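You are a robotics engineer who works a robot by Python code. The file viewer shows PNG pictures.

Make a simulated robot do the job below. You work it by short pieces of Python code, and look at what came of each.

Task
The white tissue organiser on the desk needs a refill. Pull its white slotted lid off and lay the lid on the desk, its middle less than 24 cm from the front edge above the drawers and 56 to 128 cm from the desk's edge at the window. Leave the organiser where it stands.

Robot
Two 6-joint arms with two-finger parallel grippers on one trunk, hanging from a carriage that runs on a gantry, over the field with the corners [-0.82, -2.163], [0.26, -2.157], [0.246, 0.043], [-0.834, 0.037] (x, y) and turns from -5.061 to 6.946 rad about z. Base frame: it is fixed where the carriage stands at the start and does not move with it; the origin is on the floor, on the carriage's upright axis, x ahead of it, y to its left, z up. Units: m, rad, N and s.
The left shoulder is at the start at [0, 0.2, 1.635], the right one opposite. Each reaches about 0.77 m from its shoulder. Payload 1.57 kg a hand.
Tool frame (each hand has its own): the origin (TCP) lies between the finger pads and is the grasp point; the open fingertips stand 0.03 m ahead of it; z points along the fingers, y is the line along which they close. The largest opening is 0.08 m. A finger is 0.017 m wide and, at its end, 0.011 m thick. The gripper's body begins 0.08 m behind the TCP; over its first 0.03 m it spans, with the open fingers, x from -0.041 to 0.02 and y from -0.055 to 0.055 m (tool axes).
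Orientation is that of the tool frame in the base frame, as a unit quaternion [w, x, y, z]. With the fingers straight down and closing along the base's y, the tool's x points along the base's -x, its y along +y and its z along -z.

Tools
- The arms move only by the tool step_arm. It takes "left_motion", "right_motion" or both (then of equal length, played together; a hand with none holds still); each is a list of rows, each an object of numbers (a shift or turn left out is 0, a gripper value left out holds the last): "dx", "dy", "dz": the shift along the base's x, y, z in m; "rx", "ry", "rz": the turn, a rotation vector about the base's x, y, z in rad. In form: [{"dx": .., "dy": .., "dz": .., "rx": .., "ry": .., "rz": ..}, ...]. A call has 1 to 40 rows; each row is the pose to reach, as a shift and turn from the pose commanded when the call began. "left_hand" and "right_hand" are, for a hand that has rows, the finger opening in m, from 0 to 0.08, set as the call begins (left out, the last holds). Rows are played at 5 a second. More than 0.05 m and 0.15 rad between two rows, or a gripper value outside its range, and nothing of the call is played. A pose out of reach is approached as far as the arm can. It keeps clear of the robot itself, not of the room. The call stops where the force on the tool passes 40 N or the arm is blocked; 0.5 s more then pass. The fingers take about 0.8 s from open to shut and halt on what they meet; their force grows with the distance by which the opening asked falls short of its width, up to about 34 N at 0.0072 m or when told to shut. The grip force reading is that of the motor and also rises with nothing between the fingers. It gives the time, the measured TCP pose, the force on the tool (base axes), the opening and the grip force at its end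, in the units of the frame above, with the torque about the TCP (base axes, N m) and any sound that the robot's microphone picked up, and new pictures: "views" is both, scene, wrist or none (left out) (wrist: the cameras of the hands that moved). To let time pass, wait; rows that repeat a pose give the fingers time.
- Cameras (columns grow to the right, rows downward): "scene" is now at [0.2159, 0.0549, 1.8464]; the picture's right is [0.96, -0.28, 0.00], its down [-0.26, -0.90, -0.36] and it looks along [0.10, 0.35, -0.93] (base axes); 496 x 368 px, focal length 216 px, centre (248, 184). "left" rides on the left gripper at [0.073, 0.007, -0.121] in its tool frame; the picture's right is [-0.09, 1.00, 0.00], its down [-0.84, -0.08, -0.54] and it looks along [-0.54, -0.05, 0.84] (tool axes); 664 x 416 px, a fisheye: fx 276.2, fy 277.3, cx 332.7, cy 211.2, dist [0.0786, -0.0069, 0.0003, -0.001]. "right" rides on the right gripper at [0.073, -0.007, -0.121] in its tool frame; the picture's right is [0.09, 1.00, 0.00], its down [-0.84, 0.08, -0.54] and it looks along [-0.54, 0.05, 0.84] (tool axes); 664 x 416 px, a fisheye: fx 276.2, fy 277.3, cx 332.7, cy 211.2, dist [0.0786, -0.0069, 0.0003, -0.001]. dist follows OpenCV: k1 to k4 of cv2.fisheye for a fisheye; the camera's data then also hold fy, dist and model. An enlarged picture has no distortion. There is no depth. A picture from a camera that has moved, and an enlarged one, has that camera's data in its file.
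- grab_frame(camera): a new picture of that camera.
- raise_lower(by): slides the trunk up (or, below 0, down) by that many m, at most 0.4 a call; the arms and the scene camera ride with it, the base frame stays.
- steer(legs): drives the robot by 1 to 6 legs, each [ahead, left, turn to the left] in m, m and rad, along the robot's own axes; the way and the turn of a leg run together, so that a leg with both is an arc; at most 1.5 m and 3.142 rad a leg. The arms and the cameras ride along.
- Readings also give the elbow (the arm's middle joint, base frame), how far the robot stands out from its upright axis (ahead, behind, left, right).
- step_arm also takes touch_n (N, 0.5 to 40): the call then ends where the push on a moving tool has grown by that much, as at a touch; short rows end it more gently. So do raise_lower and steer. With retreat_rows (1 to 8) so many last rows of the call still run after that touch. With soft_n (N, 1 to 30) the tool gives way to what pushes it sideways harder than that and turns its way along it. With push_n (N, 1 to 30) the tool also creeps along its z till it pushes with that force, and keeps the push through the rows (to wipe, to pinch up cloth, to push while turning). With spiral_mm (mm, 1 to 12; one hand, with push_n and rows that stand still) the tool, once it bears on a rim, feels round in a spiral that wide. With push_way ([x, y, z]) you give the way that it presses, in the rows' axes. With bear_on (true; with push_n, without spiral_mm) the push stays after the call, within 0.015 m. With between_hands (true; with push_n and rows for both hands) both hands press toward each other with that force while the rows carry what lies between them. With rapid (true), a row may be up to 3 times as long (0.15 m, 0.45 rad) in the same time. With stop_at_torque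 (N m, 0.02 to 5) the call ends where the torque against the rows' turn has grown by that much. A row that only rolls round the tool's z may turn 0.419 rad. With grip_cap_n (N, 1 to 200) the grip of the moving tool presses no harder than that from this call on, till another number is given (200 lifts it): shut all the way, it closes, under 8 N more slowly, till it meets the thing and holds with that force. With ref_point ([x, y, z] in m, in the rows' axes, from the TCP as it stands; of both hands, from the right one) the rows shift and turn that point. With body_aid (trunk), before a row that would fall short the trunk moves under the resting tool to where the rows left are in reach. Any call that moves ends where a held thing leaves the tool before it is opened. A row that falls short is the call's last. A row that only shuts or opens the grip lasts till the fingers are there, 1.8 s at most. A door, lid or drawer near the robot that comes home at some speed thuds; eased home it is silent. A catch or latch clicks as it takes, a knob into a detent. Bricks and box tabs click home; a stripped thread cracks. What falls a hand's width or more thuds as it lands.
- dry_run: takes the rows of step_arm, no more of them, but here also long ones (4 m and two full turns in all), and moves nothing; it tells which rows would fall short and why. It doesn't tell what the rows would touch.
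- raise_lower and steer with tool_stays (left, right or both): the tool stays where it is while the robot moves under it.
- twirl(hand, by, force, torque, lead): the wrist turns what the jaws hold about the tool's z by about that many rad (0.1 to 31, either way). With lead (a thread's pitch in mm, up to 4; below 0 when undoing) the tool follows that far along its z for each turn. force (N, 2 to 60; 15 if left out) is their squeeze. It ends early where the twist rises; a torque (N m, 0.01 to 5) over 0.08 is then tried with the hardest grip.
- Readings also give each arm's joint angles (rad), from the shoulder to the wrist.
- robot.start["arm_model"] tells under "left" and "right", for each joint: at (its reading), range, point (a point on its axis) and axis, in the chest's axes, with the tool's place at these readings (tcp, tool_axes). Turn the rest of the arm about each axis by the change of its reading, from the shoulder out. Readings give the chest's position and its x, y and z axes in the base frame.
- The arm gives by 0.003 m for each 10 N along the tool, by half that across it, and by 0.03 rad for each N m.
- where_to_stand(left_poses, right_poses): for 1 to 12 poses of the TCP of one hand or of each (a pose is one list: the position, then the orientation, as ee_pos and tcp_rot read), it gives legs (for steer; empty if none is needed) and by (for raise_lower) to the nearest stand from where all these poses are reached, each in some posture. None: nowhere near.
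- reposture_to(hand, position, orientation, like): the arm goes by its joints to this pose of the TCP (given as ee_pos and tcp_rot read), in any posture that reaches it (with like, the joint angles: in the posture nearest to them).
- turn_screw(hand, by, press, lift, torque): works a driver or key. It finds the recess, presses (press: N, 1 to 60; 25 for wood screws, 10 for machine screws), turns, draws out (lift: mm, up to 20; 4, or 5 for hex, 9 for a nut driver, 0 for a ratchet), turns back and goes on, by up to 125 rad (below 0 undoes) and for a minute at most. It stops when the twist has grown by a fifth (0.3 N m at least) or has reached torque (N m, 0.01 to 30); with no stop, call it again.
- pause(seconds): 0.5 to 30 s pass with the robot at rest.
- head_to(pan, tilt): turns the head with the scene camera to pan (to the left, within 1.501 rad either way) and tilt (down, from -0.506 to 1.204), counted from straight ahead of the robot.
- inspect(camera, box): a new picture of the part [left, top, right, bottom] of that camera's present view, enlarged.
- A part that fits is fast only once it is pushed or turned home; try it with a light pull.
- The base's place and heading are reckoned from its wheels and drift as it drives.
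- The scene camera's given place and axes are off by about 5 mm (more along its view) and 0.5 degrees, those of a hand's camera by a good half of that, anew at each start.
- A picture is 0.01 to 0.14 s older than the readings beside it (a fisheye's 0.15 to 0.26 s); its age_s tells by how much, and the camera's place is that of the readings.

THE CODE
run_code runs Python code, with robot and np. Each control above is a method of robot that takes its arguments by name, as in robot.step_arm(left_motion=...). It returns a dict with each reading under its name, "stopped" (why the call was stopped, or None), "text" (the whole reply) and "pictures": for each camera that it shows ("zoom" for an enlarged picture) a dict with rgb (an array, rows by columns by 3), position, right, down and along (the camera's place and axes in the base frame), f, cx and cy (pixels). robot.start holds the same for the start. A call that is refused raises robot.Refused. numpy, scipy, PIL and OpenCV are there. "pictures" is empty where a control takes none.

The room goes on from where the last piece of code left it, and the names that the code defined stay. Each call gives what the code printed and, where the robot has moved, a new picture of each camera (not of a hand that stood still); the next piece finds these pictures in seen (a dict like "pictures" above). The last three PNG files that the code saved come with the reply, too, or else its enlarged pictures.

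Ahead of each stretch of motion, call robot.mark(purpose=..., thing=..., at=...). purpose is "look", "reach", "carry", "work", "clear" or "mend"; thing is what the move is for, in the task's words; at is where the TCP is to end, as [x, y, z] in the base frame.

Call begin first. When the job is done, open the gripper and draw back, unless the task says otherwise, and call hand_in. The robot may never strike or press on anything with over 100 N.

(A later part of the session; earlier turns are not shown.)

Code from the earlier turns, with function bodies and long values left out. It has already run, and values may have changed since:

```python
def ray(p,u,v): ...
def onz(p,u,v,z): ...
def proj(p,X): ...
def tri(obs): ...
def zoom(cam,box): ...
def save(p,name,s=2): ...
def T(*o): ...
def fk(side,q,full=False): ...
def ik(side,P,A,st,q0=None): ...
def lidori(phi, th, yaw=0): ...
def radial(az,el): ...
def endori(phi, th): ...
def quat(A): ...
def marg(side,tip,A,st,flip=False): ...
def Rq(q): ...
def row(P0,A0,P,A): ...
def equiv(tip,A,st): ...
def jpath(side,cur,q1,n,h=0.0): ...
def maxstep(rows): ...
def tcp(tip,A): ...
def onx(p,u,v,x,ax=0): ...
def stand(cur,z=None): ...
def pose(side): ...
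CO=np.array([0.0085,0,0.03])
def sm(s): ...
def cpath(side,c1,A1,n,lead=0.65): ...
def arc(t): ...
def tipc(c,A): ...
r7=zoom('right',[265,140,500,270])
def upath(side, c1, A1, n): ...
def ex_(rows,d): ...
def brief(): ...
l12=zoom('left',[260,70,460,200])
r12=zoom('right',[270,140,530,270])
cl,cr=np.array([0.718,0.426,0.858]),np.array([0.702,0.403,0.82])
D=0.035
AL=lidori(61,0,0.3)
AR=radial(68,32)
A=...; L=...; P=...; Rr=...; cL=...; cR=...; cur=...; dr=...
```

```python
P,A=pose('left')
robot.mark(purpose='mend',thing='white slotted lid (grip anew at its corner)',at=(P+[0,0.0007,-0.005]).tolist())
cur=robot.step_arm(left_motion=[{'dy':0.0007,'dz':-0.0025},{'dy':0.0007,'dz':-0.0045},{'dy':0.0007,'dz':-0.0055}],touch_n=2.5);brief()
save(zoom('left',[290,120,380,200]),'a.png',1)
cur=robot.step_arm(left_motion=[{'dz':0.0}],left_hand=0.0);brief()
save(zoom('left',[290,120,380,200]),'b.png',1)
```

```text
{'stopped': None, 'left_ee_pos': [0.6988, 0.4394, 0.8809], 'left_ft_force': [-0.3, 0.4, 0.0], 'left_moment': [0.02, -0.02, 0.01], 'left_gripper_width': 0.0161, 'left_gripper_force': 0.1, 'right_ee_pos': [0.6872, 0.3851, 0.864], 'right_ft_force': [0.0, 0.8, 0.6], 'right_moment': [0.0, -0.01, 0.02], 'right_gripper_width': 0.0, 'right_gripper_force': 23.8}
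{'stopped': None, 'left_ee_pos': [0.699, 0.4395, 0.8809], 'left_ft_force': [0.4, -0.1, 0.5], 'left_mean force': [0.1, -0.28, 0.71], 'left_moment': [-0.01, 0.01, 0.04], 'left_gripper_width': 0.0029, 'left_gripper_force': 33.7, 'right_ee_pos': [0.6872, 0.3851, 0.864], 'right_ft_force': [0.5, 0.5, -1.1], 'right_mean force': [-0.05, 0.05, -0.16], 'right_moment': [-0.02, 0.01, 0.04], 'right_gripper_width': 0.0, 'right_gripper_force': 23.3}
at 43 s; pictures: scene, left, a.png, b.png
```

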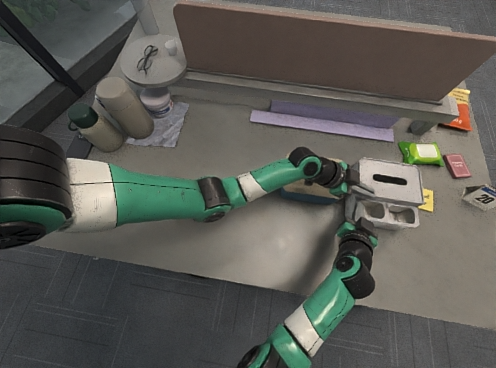

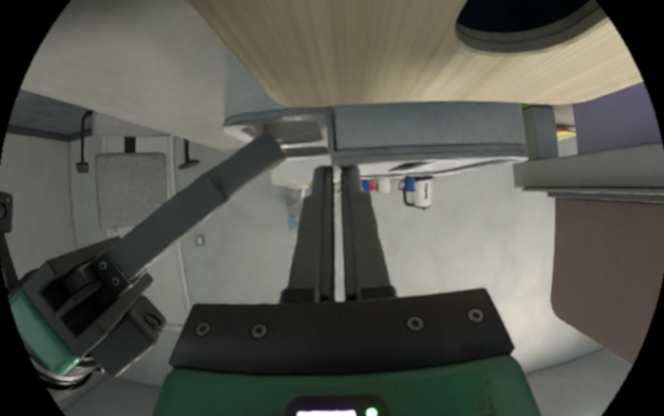

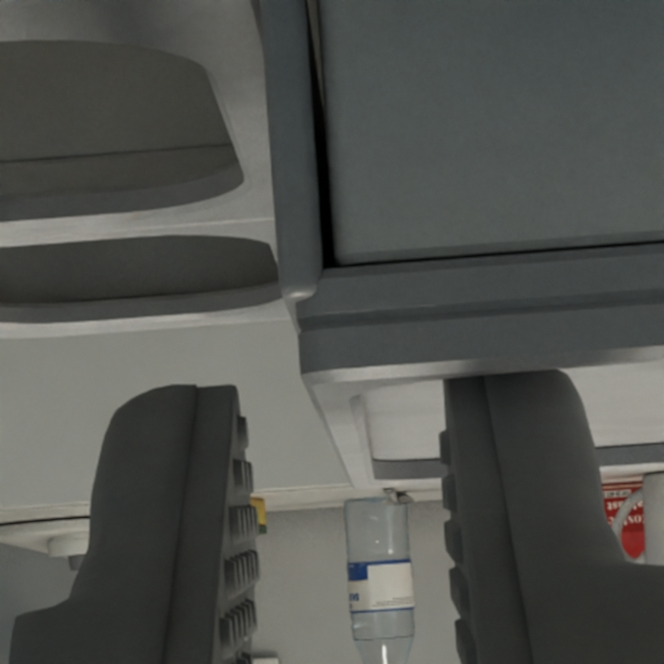

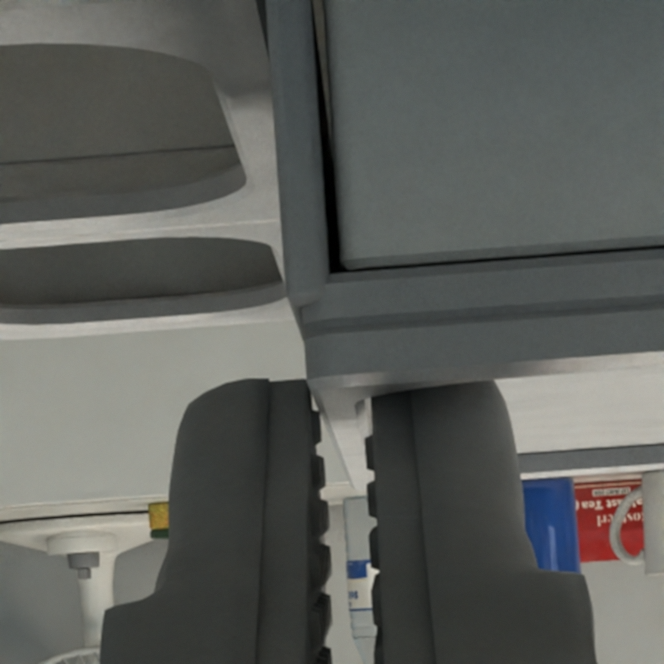

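```python
P,A=pose('left')
robot.mark(purpose='mend',thing='white tissue organiser (back to its place)',at=(P+[0,-0.014,0]).tolist())
L=[{'dy':-0.014*s} for s in (0.2,0.5,0.8,1)];Rr=[{'dx':0.0045*s,'dy':-0.002*s,'dz':-0.002*s} for s in (0.2,0.5,0.8,1)]
cur=robot.step_arm(left_motion=L,right_motion=Rr);brief()
l14=zoom('left',[260,100,400,210]);r14=zoom('right',[270,130,410,270]);s14=zoom('scene',[320,145,440,245])
save(l14,'a.png',1);save(r14,'b.png',1);save(s14,'c.png',2)
```

```text
{'stopped': None, 'left_ee_pos': [0.7001, 0.4268, 0.8801], 'left_ft_force': [0.2, 2.1, 4.1], 'left_moment': [0.03, 0.0, 0.05], 'left_gripper_width': 0.003, 'left_gripper_force': 34.2, 'right_ee_pos': [0.6939, 0.3823, 0.8622], 'right_ft_force': [0.5, 1.2, -0.2], 'right_moment': [0.01, 0.0, 0.0], 'right_gripper_width': 0.0, 'right_gripper_force': 23.3}
at 44 s; pictures: scene, right, left, a.png, b.png, c.png
```

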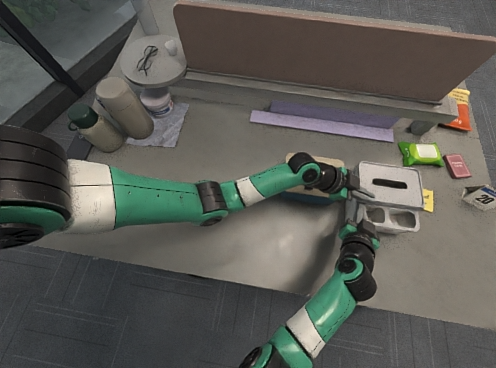

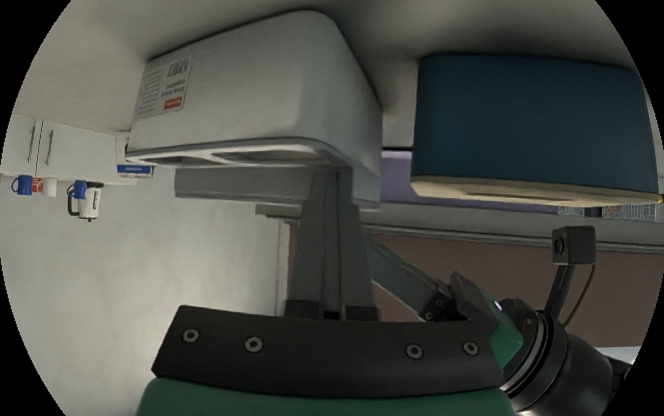

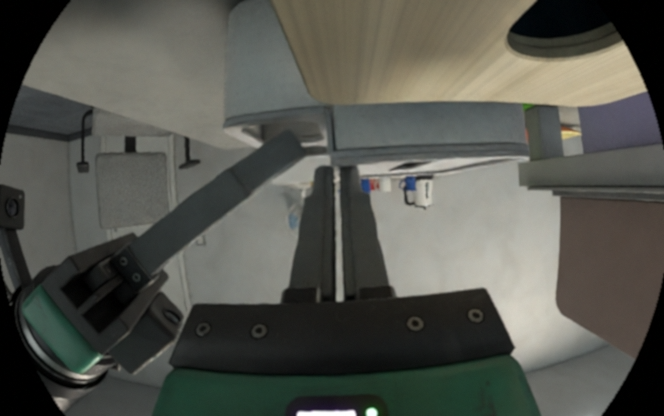

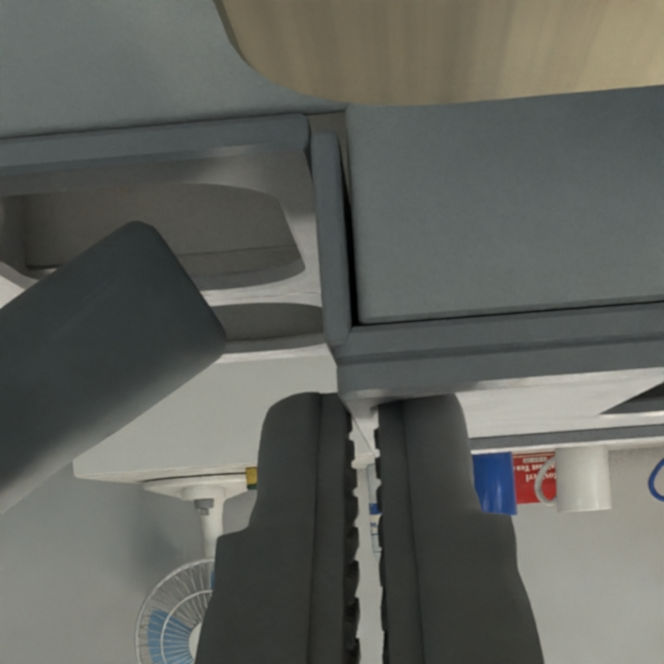

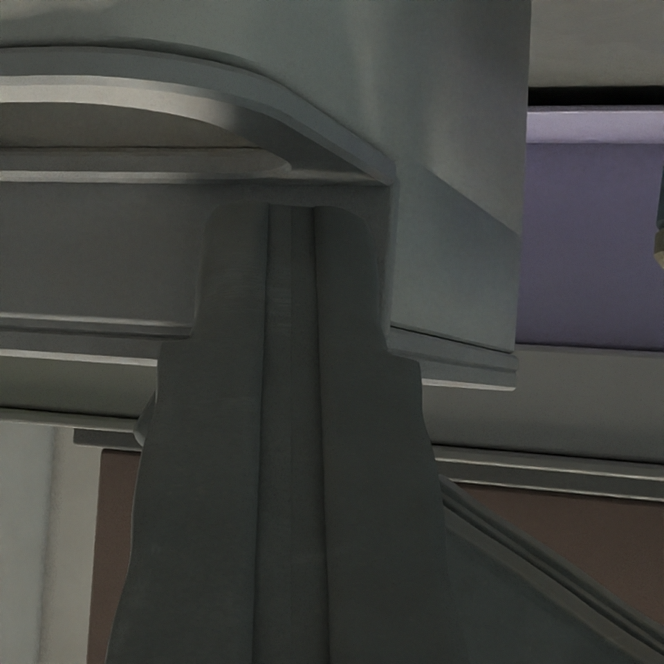

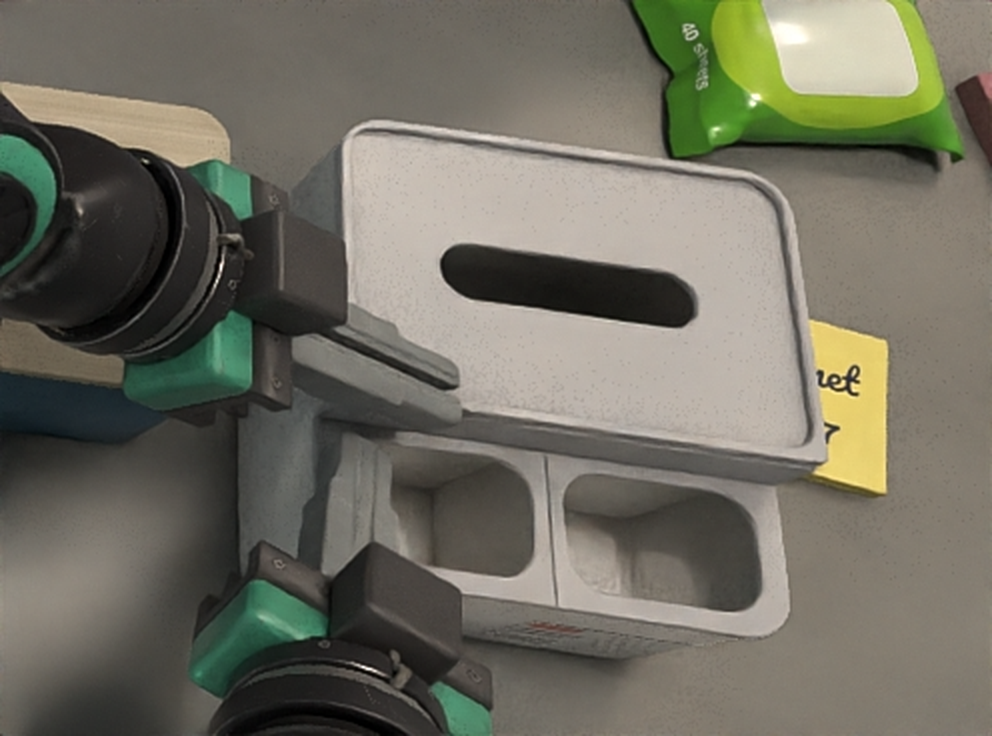

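```python
P,A=pose('right')
robot.mark(purpose='work',thing='white tissue organiser (hold it down)',at=(P+[0,0.002,-0.006]).tolist())
cur=robot.step_arm(right_motion=[{'dy':0.001,'dz':-0.003},{'dy':0.001,'dz':-0.006},{'dy':0.001,'dz':-0.006}],push_n=30,push_way=[0,0,-1],bear_on=True);brief();print(cur['right_joint angles'],cur['right_tcp_rot'])
save(zoom('left',[260,100,400,210]),'a.png',1)
if cur['stopped'] is None and cur['right_ft_force'][2]>22:
    Pg,Ag=pose('left')
    robot.mark(purpose='work',thing='white slotted lid (pull off)',at=(Pg+[0,0,0.014]).tolist())
    last=0
    for d in (0.006,0.003,0.003):
        cur=robot.step_arm(left_motion=[{'dz':d/2},{'dz':d}]);brief()
        F=-cur['left_ft_force'][2]
        if cur['stopped'] or F<last+4: break
        last=F
save(zoom('left',[260,100,400,210]),'b.png',1);save(zoom('right',[160,110,410,270]),'c.png',2)
```

```text
{'stopped': None, 'left_ee_pos': [0.7001, 0.4269, 0.88], 'left_ft_force': [-2.6, 1.1, 4.0], 'left_moment': [0.05, -0.07, 0.07], 'left_gripper_width': 0.003, 'left_gripper_force': 34.1, 'right_ee_pos': [0.699, 0.3877, 0.856], 'right_ft_force': [-3.9, -2.4, 30.4], 'right_still pressing with': 30, 'right_moment': [0.64, -0.02, -0.06], 'right_gripper_width': 0.0, 'right_gripper_force': 23.5}
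[-0.41, 0.712, 0.0, 0.723, 0.623, -0.489, -0.723] [0.416, -0.479, 0.719, 0.281]
{'stopped': None, 'left_ee_pos': [0.7004, 0.4268, 0.8803], 'left_ft_force': [2.8, 6.0, -10.1], 'left_moment': [0.11, 0.06, 0.1], 'left_gripper_width': 0.003, 'left_gripper_force': 34.4, 'right_ee_pos': [0.6991, 0.3877, 0.856], 'right_ft_force': [-4.1, -4.6, 29.5], 'right_still pressing with': 30, 'right_moment': [0.58, 0.01, -0.01], 'right_gripper_width': 0.0, 'right_gripper_force': 23.4}
{'stopped': None, 'left_ee_pos': [0.6999, 0.4267, 0.8806], 'left_ft_force': [3.9, 7.3, -15.5], 'left_moment': [0.13, 0.16, 0.13], 'left_gripper_width': 0.003, 'left_gripper_force': 33.8, 'right_ee_pos': [0.6987, 0.3877, 0.8561], 'right_ft_force': [-4.3, -4.3, 30.7], 'right_still pressing with': 30, 'right_moment': [0.57, 0.02, 0.04], 'right_gripper_width': 0.0, 'right_gripper_force': 23.5}
{'stopped': None, 'left_ee_pos': [0.6989, 0.4251, 0.8805], 'left_ft_force': [4.0, 8.2, -21.8], 'left_moment': [0.13, 0.26, 0.14], 'left_gripper_width': 0.003, 'left_gripper_force': 33.9, 'right_ee_pos': [0.6972, 0.3859, 0.8552], 'right_ft_force': [-6.2, -5.5, 30.9], 'right_still pressing with': 30, 'right_moment': [0.56, 0.05, 0.01], 'right_gripper_width': 0.0, 'right_gripper_force': 23.2}
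at 48 s; pictures: scene, right, a.png, b.png, c.png
```

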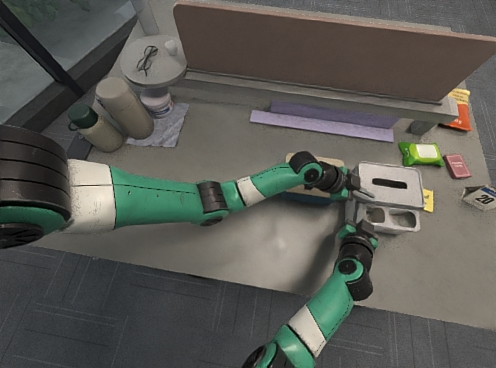

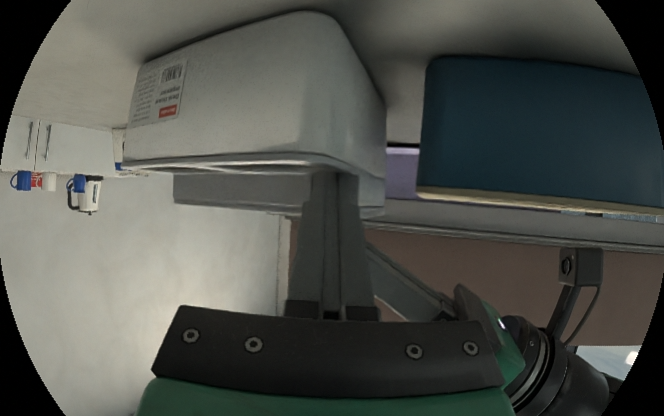

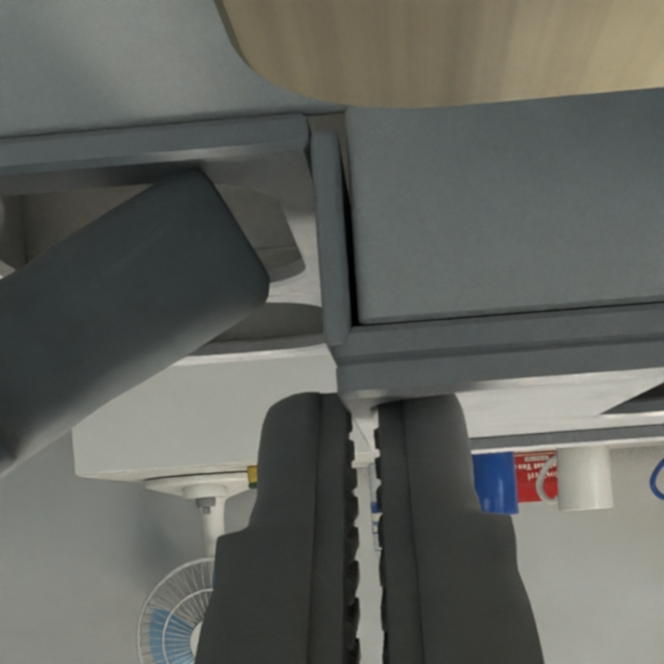

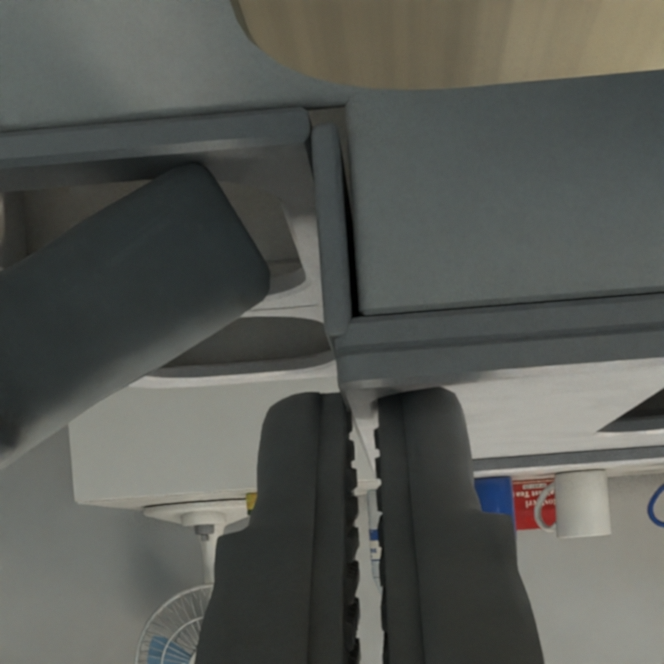

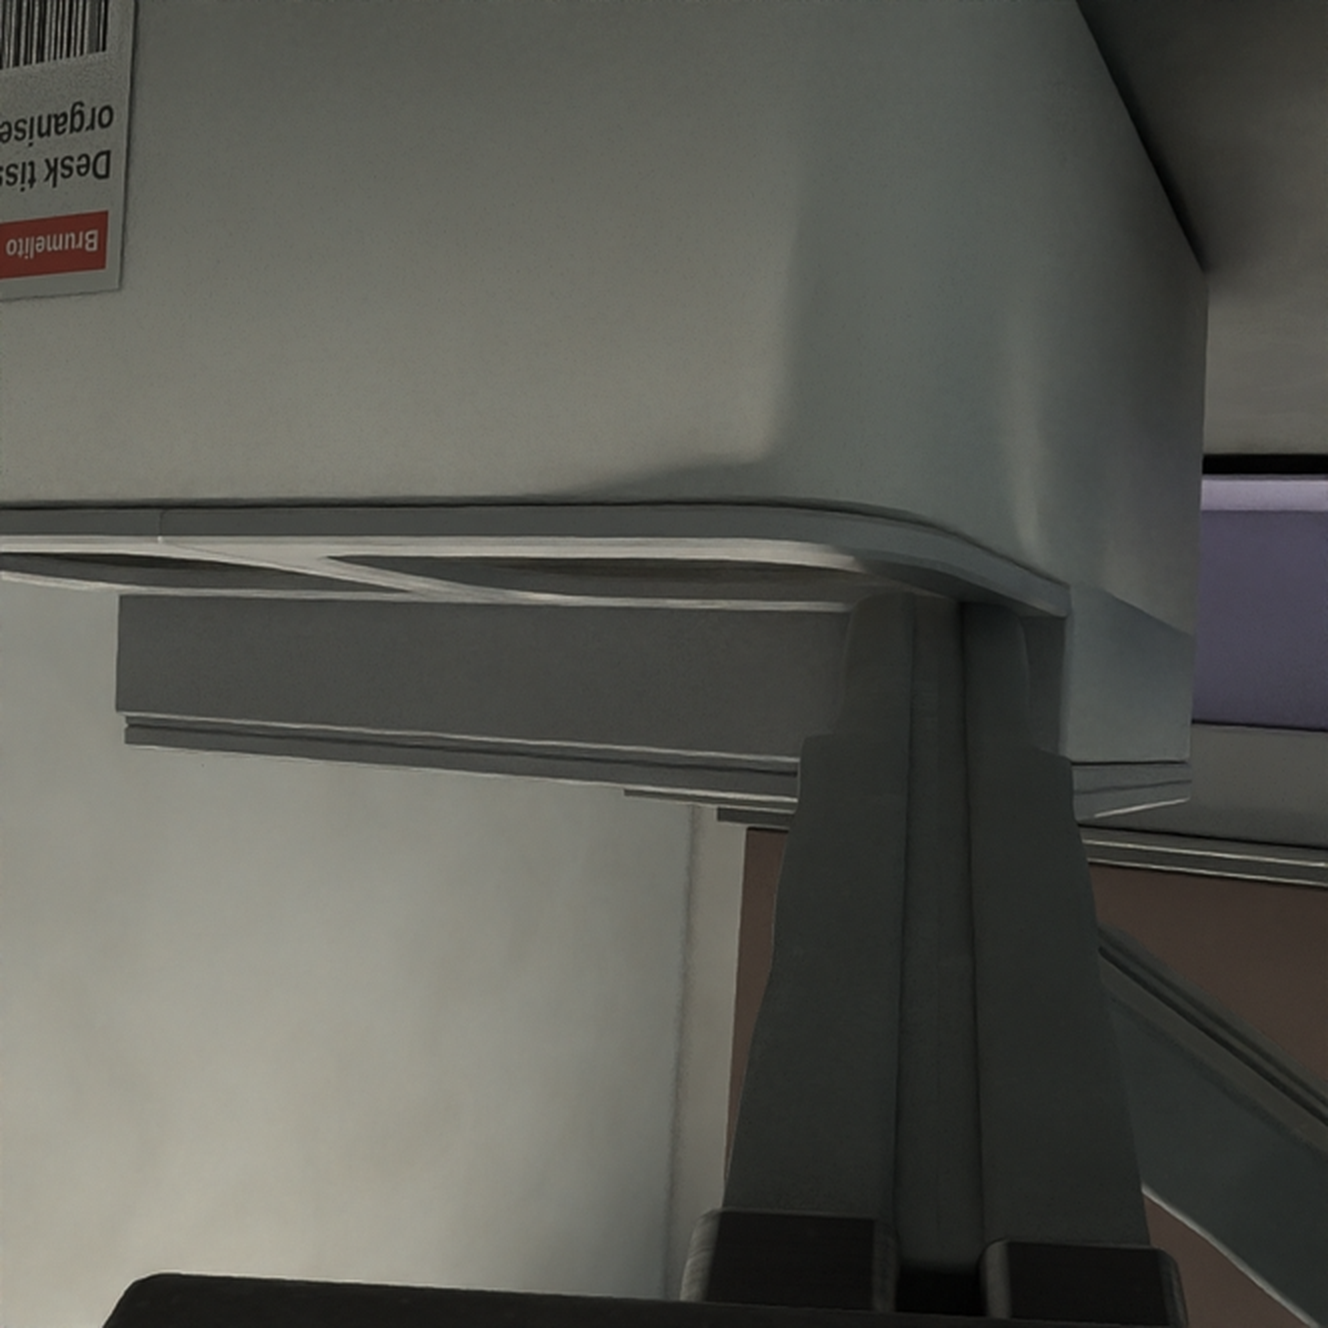

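```python
last=21.8
for d in ({'dx':0.0015,'dy':0.003,'dz':0.0015},{'dx':0.001,'dy':0.002,'dz':0.0015}):
    cur=robot.step_arm(left_motion=[d]);brief()
    F=-cur['left_ft_force'][2]
    if cur['stopped'] or F<last+1: break
    last=F
save(zoom('left',[260,100,400,210]),'b.png',1);save(zoom('right',[160,110,410,270]),'c.png',1)
```

```text
{'stopped': None, 'left_ee_pos': [0.6992, 0.4253, 0.8806], 'left_ft_force': [2.3, 2.1, -22.2], 'left_moment': [0.05, 0.34, 0.05], 'left_gripper_width': 0.003, 'left_gripper_force': 33.9, 'right_ee_pos': [0.6973, 0.3859, 0.8552], 'right_ft_force': [-4.4, -2.9, 30.0], 'right_still pressing with': 30, 'right_moment': [0.63, 0.0, 0.0], 'right_gripper_width': 0.0, 'right_gripper_force': 23.8}
at 48 s; pictures: scene, b.png, c.png
```

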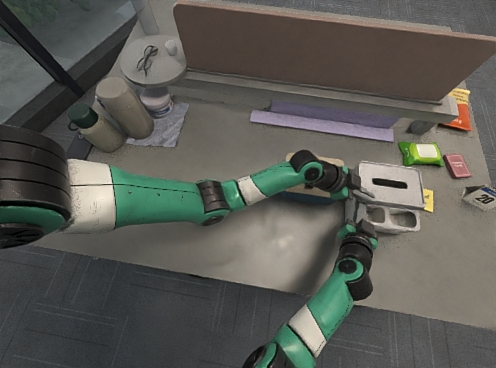

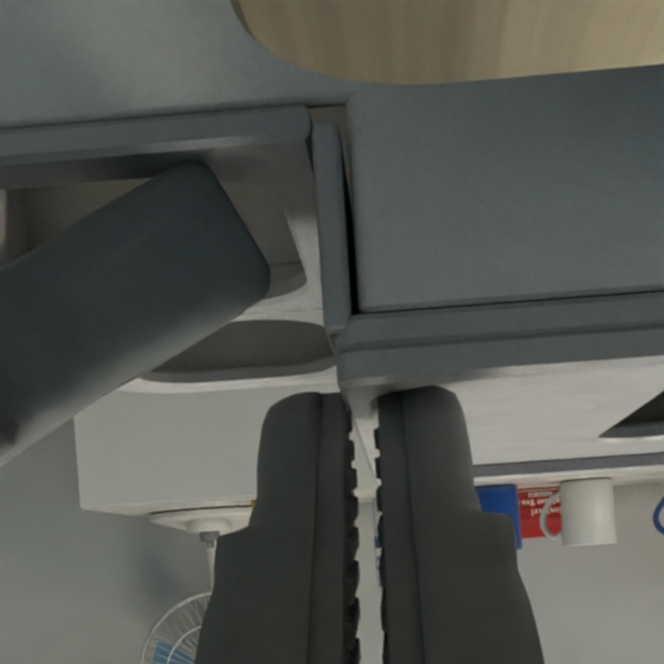

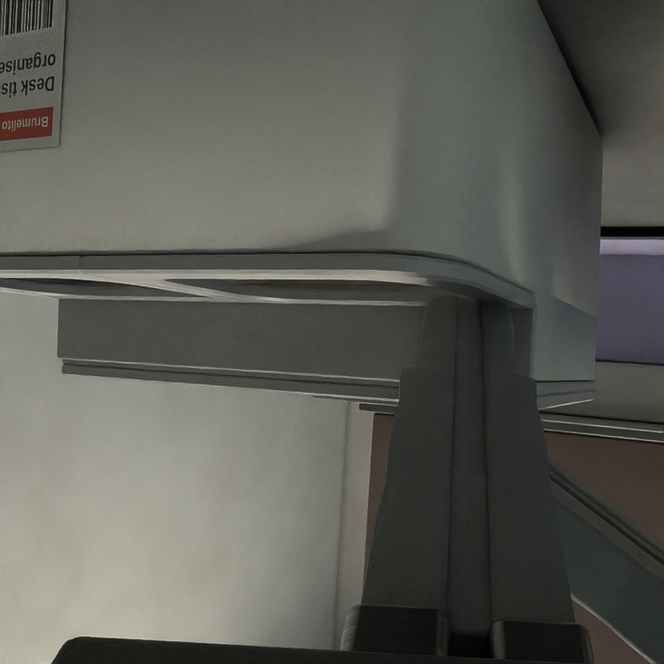

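```python
print(cur['left_joint angles'],cur['left_tcp_rot'])
cur=robot.step_arm(left_motion=[{'dx':0.0005,'dy':0.001,'dz':0.003}]);brief();print(cur['left_joint angles'],cur['left_tcp_rot'])
save(zoom('left',[260,100,400,210]),'b.png',1);save(zoom('right',[160,110,410,270]),'c.png',1)
```

```text
[0.077, 0.473, 0.0, 1.29, 0.59, -0.885, -0.679] [0.496, -0.007, 0.868, 0.0]
{'stopped': None, 'left_ee_pos': [0.6988, 0.4272, 0.8858], 'left_ft_force': [-2.4, -1.6, -26.7], 'left_moment': [0.0, 0.56, -0.06], 'left_gripper_width': 0.003, 'left_gripper_force': 34.1, 'right_ee_pos': [0.7003, 0.3883, 0.8571], 'right_ft_force': [1.8, 1.5, 28.5], 'right_still pressing with': 30, 'right_moment': [0.66, -0.18, -0.1], 'right_gripper_width': 0.0, 'right_gripper_force': 24.2}
[0.079, 0.482, 0.0, 1.299, 0.585, -0.906, -0.668] [0.493, -0.005, 0.87, -0.002]
at 49 s; pictures: scene, left, b.png, c.png
```

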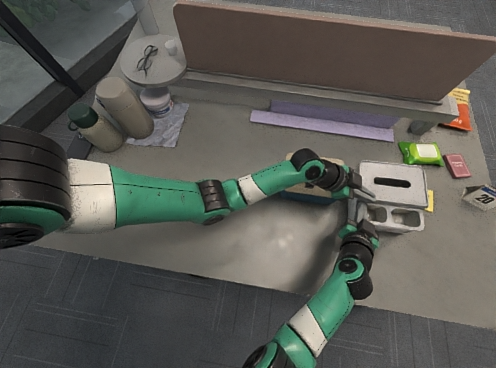

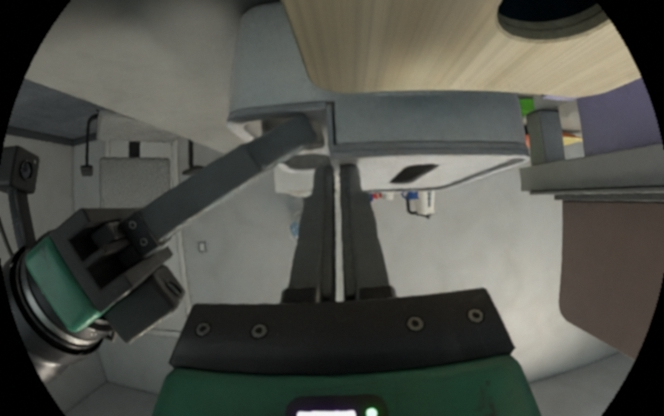

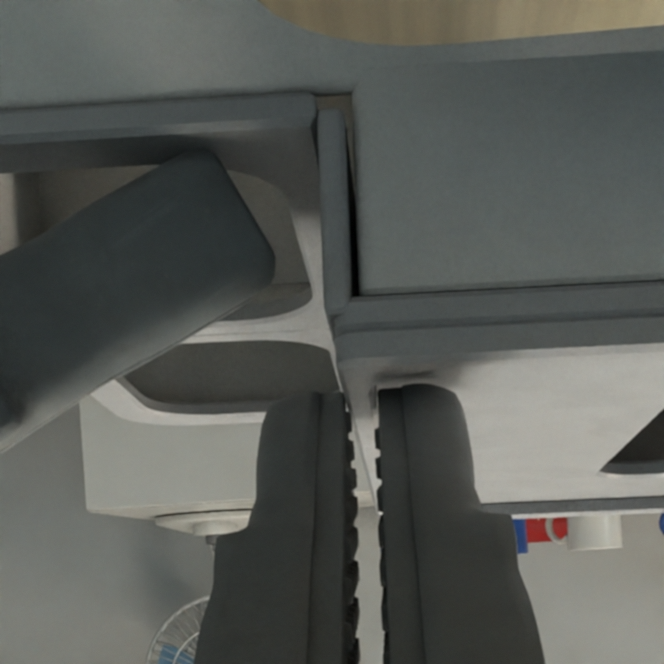

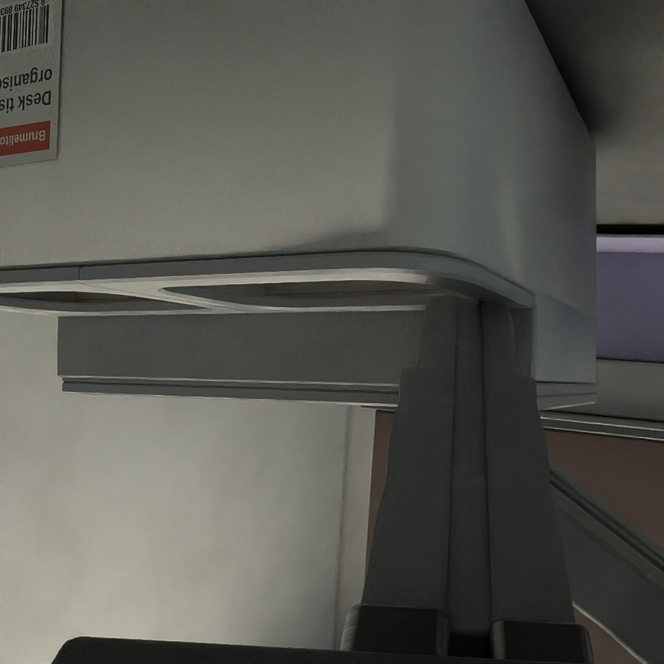

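```python
cur=robot.step_arm(right_motion=[{'dx':-0.001,'dy':-0.0005,'dz':-0.003}],left_motion=[{'dx':0.0015,'dy':0.0005}]);brief();print(cur['right_joint angles'],cur['right_tcp_rot'])
save(zoom('left',[260,100,400,210]),'b.png',1);save(zoom('right',[160,110,410,270]),'c.png',1)
```

```text
{'stopped': None, 'left_ee_pos': [0.6992, 0.4282, 0.8846], 'left_ft_force': [-3.3, 0.1, -27.1], 'left_moment': [0.02, 0.63, -0.03], 'left_gripper_width': 0.003, 'left_gripper_force': 34.5, 'right_ee_pos': [0.7001, 0.3879, 0.8563], 'right_ft_force': [1.3, 2.4, 32.7], 'right_moment': [0.77, -0.25, -0.07], 'right_gripper_width': 0.0, 'right_gripper_force': 23.8}
[-0.412, 0.719, 0.0, 0.703, 0.646, -0.463, -0.747] [0.423, -0.478, 0.716, 0.283]
at 50 s; pictures: scene, b.png, c.png
```

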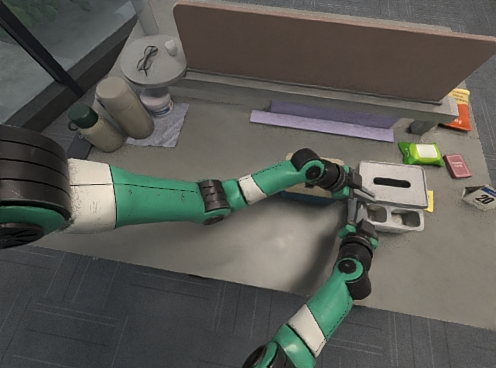

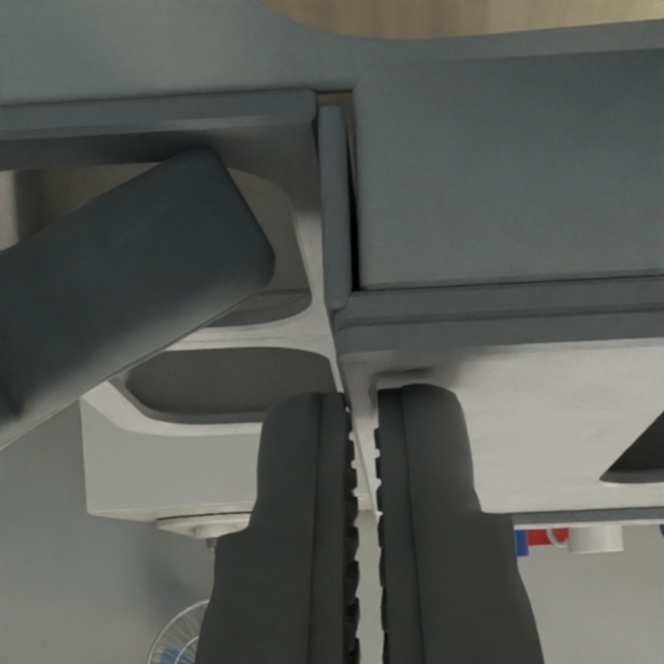

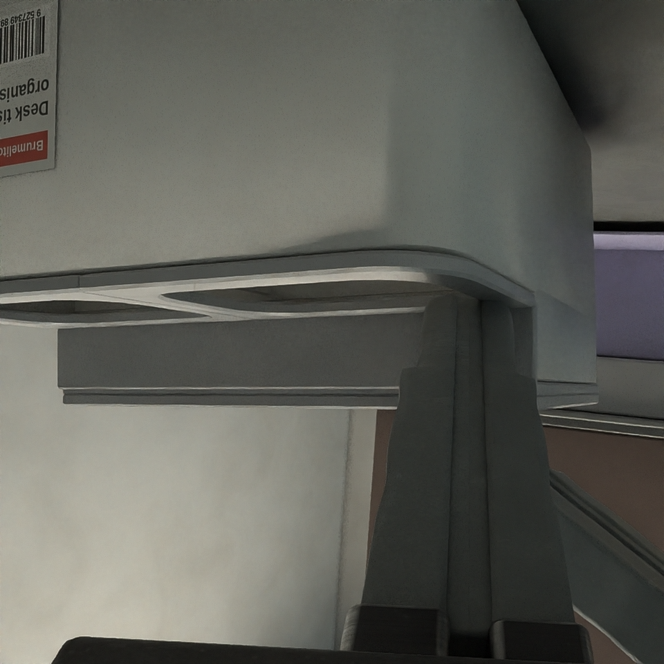

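```python
cur=robot.step_arm(right_motion=[{'dx':-0.0015,'dy':-0.0005,'dz':-0.0005},{'dx':-0.003,'dy':-0.001,'dz':-0.0012}],left_motion=[{'dx':0.0015,'dy':0.0007,'dz':0.0005},{'dx':0.003,'dy':0.0015,'dz':0.001}]);brief();print(cur['right_joint angles'],cur['left_joint angles'])
save(zoom('left',[260,100,400,210]),'b.png',1);save(zoom('right',[160,110,410,270]),'c.png',1)
```

```text
{'stopped': None, 'left_ee_pos': [0.7015, 0.4274, 0.8849], 'left_ft_force': [-10.5, -8.5, -26.6], 'left_moment': [-0.13, 0.79, -0.17], 'left_gripper_width': 0.0029, 'left_gripper_force': 34.1, 'right_ee_pos': [0.6995, 0.3864, 0.8553], 'right_ft_force': [12.4, 7.5, 29.5], 'right_moment': [0.79, -0.48, -0.28], 'right_gripper_width': 0.0, 'right_gripper_force': 23.3}
[-0.415, 0.707, 0.0, 0.723, 0.625, -0.452, -0.73] [0.08, 0.496, 0.0, 1.276, 0.588, -0.915, -0.672]
at 50 s; pictures: scene, b.png, c.png
```

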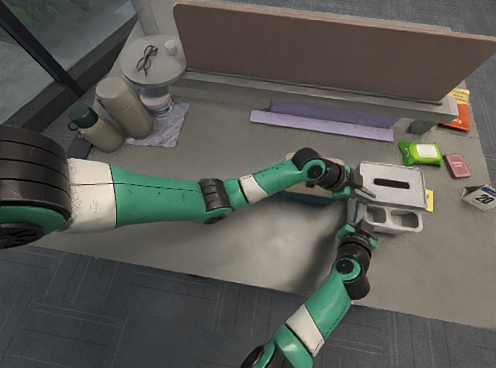

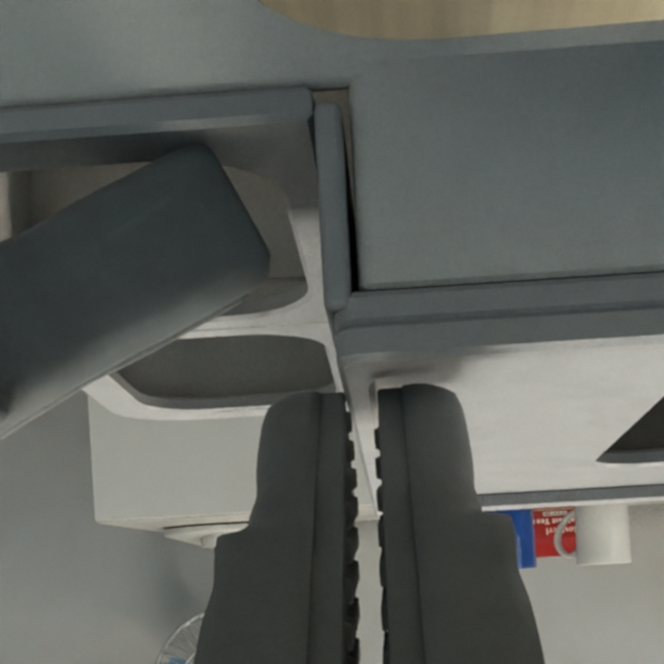

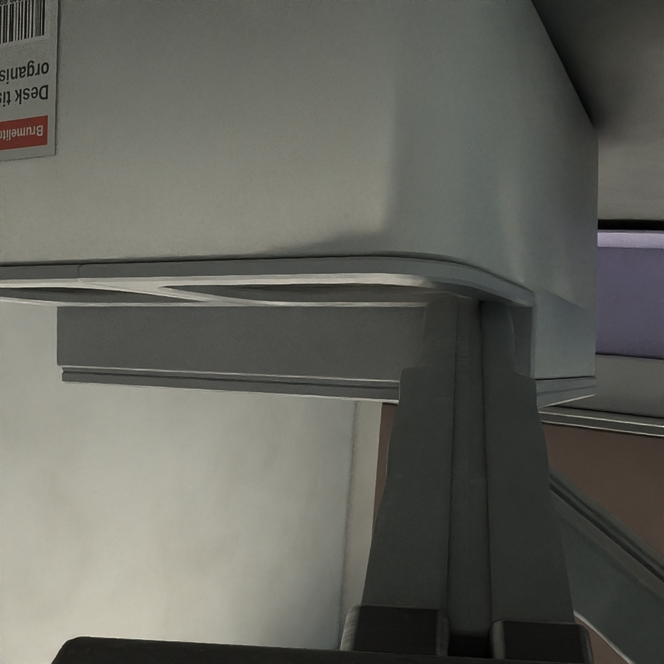

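```python
cur=robot.step_arm(right_motion=[{'dz':-0.0017},{'dx':-0.0005,'dz':-0.0033}],left_motion=[{'dz':0.0015},{'dx':0.0005,'dz':0.003}]);print(cur['text'])
save(zoom('left',[260,100,400,210]),'b.png',1);save(zoom('right',[160,110,410,270]),'c.png',1)
```

```text
t: 51.8
left_ee_pos: [0.7047, 0.4309, 0.8993]
left_tcp_rot: [0.508, -0.005, 0.862, -0.001]
left_ft_force: [0.1, -0.2, -0.6]
left_moment: [0.03, -0.01, 0.02]
left_gripper_width: 0.0003
left_gripper_force: 26.4
left_joint angles: [0.082, 0.499, 0.0, 1.304, 0.599, -0.895, -0.672]
left_elbow: [0.3045, 0.3083, 0.9877]
right_ee_pos: [0.6995, 0.3849, 0.8544]
right_tcp_rot: [0.432, -0.472, 0.714, 0.285]
right_ft_force: [0.4, 0.9, 5.8]
right_moment: [0.12, -0.02, -0.01]
right_gripper_width: 0.0
right_gripper_force: 23.5
right_joint angles: [-0.412, 0.696, 0.0, 0.73, 0.665, -0.442, -0.761]
right_elbow: [0.4722, 0.0299, 1.0272]
left joints allow a turn about the tool's z of: [2.269, -3.665]
right joints allow a turn about the tool's z of: [3.665, -2.269]
trunk travel left (down, up): [-0.238, 0.398]
robot x, y, heading: [0.2436, 0.0426, 0.45]
stands out: [0.618, 0.094, 0.289, 0.283]
chest position: [0.2429, 0.041, 1.238]
chest axes: [[0.8995, 0.4369, -0.0002], [-0.4369, 0.8995, 0.0001], [0.0002, 0.0, 1.0]]
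head pan, tilt: [1.29, 1.201]
stopped in row 2 (left hand): the held thing left the tool; the commanded pose is now the measured one
at 52 s; pictures: scene, left, b.png, c.png
```

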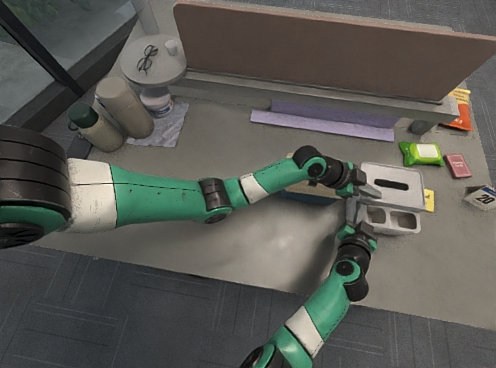

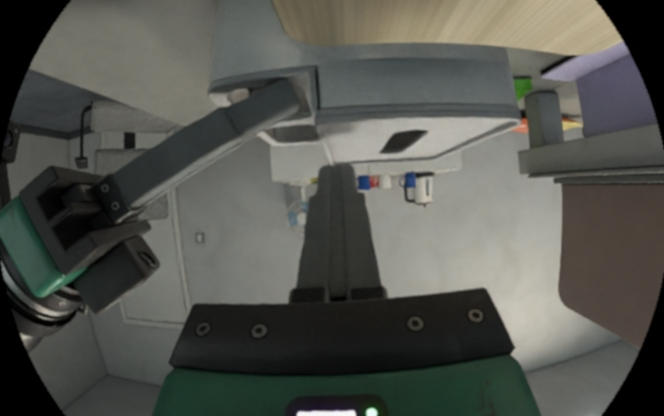

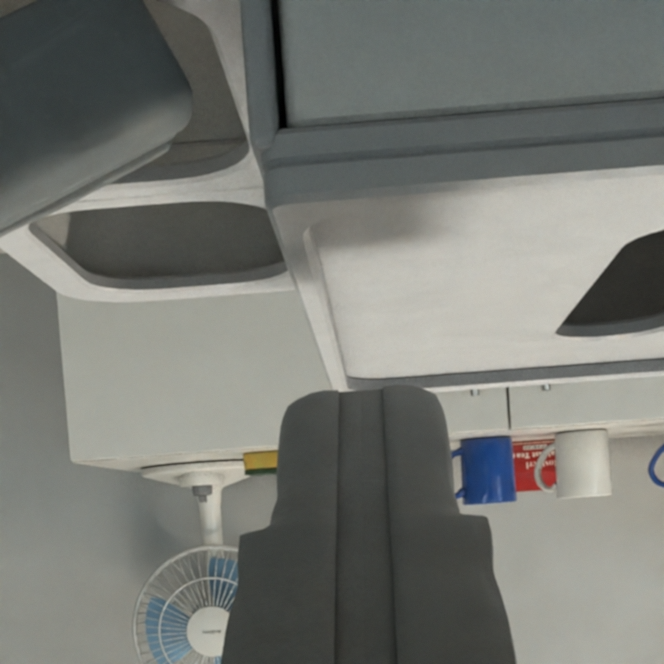

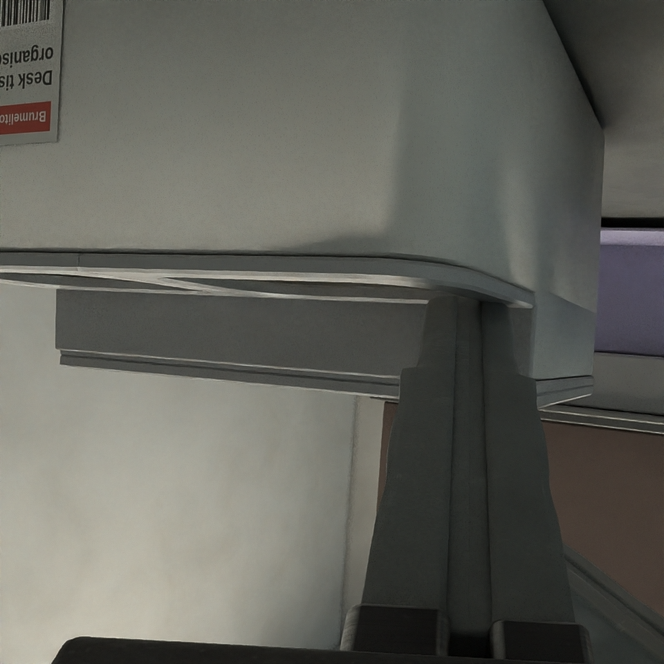

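```python
l15=zoom('left',[290,90,450,190]);s15=zoom('scene',[352,157,432,215]);r15=zoom('right',[160,110,410,270])
save(l15,'a.png',2);save(s15,'b.png',3)
for phi in (54,57,60):
  for z in (1.165,1.18,1.195):
    A=lidori(phi,0);B=radial(50,28);s_=stand(cur,z);cl=np.array([0.780,0.484,0.851]);cr=np.array([0.783,0.403,0.822])
    print(phi,z,np.round([marg('left',tipc(cl,A),A,s_),marg('left',tipc(cl+[0,0,0.02],A),A,s_),marg('right',tipc(cr,B),B,s_)],3).tolist())
```

```text
54 1.165 [[0.02, 0.029], [0.025, -0.039], [0.011, 0.515]]
54 1.18 [[0.015, 0.085], [0.021, 0.011], [0.005, 0.617]]
54 1.195 [[0.01, 0.148], [0.016, 0.065], [-0.001, -9.0]]
57 1.165 [[0.023, 0.063], [0.029, -0.002], [0.011, 0.515]]
57 1.18 [[0.018, 0.117], [0.024, 0.046], [0.005, 0.617]]
57 1.195 [[0.012, 0.177], [0.019, 0.099], [-0.001, -9.0]]
60 1.165 [[0.025, 0.104], [0.031, 0.039], [0.011, 0.515]]
60 1.18 [[0.019, 0.155], [0.026, 0.087], [0.005, 0.617]]
60 1.195 [[0.014, 0.212], [0.021, 0.138], [-0.001, -9.0]]
at 52 s; pictures: a.png, b.png
```

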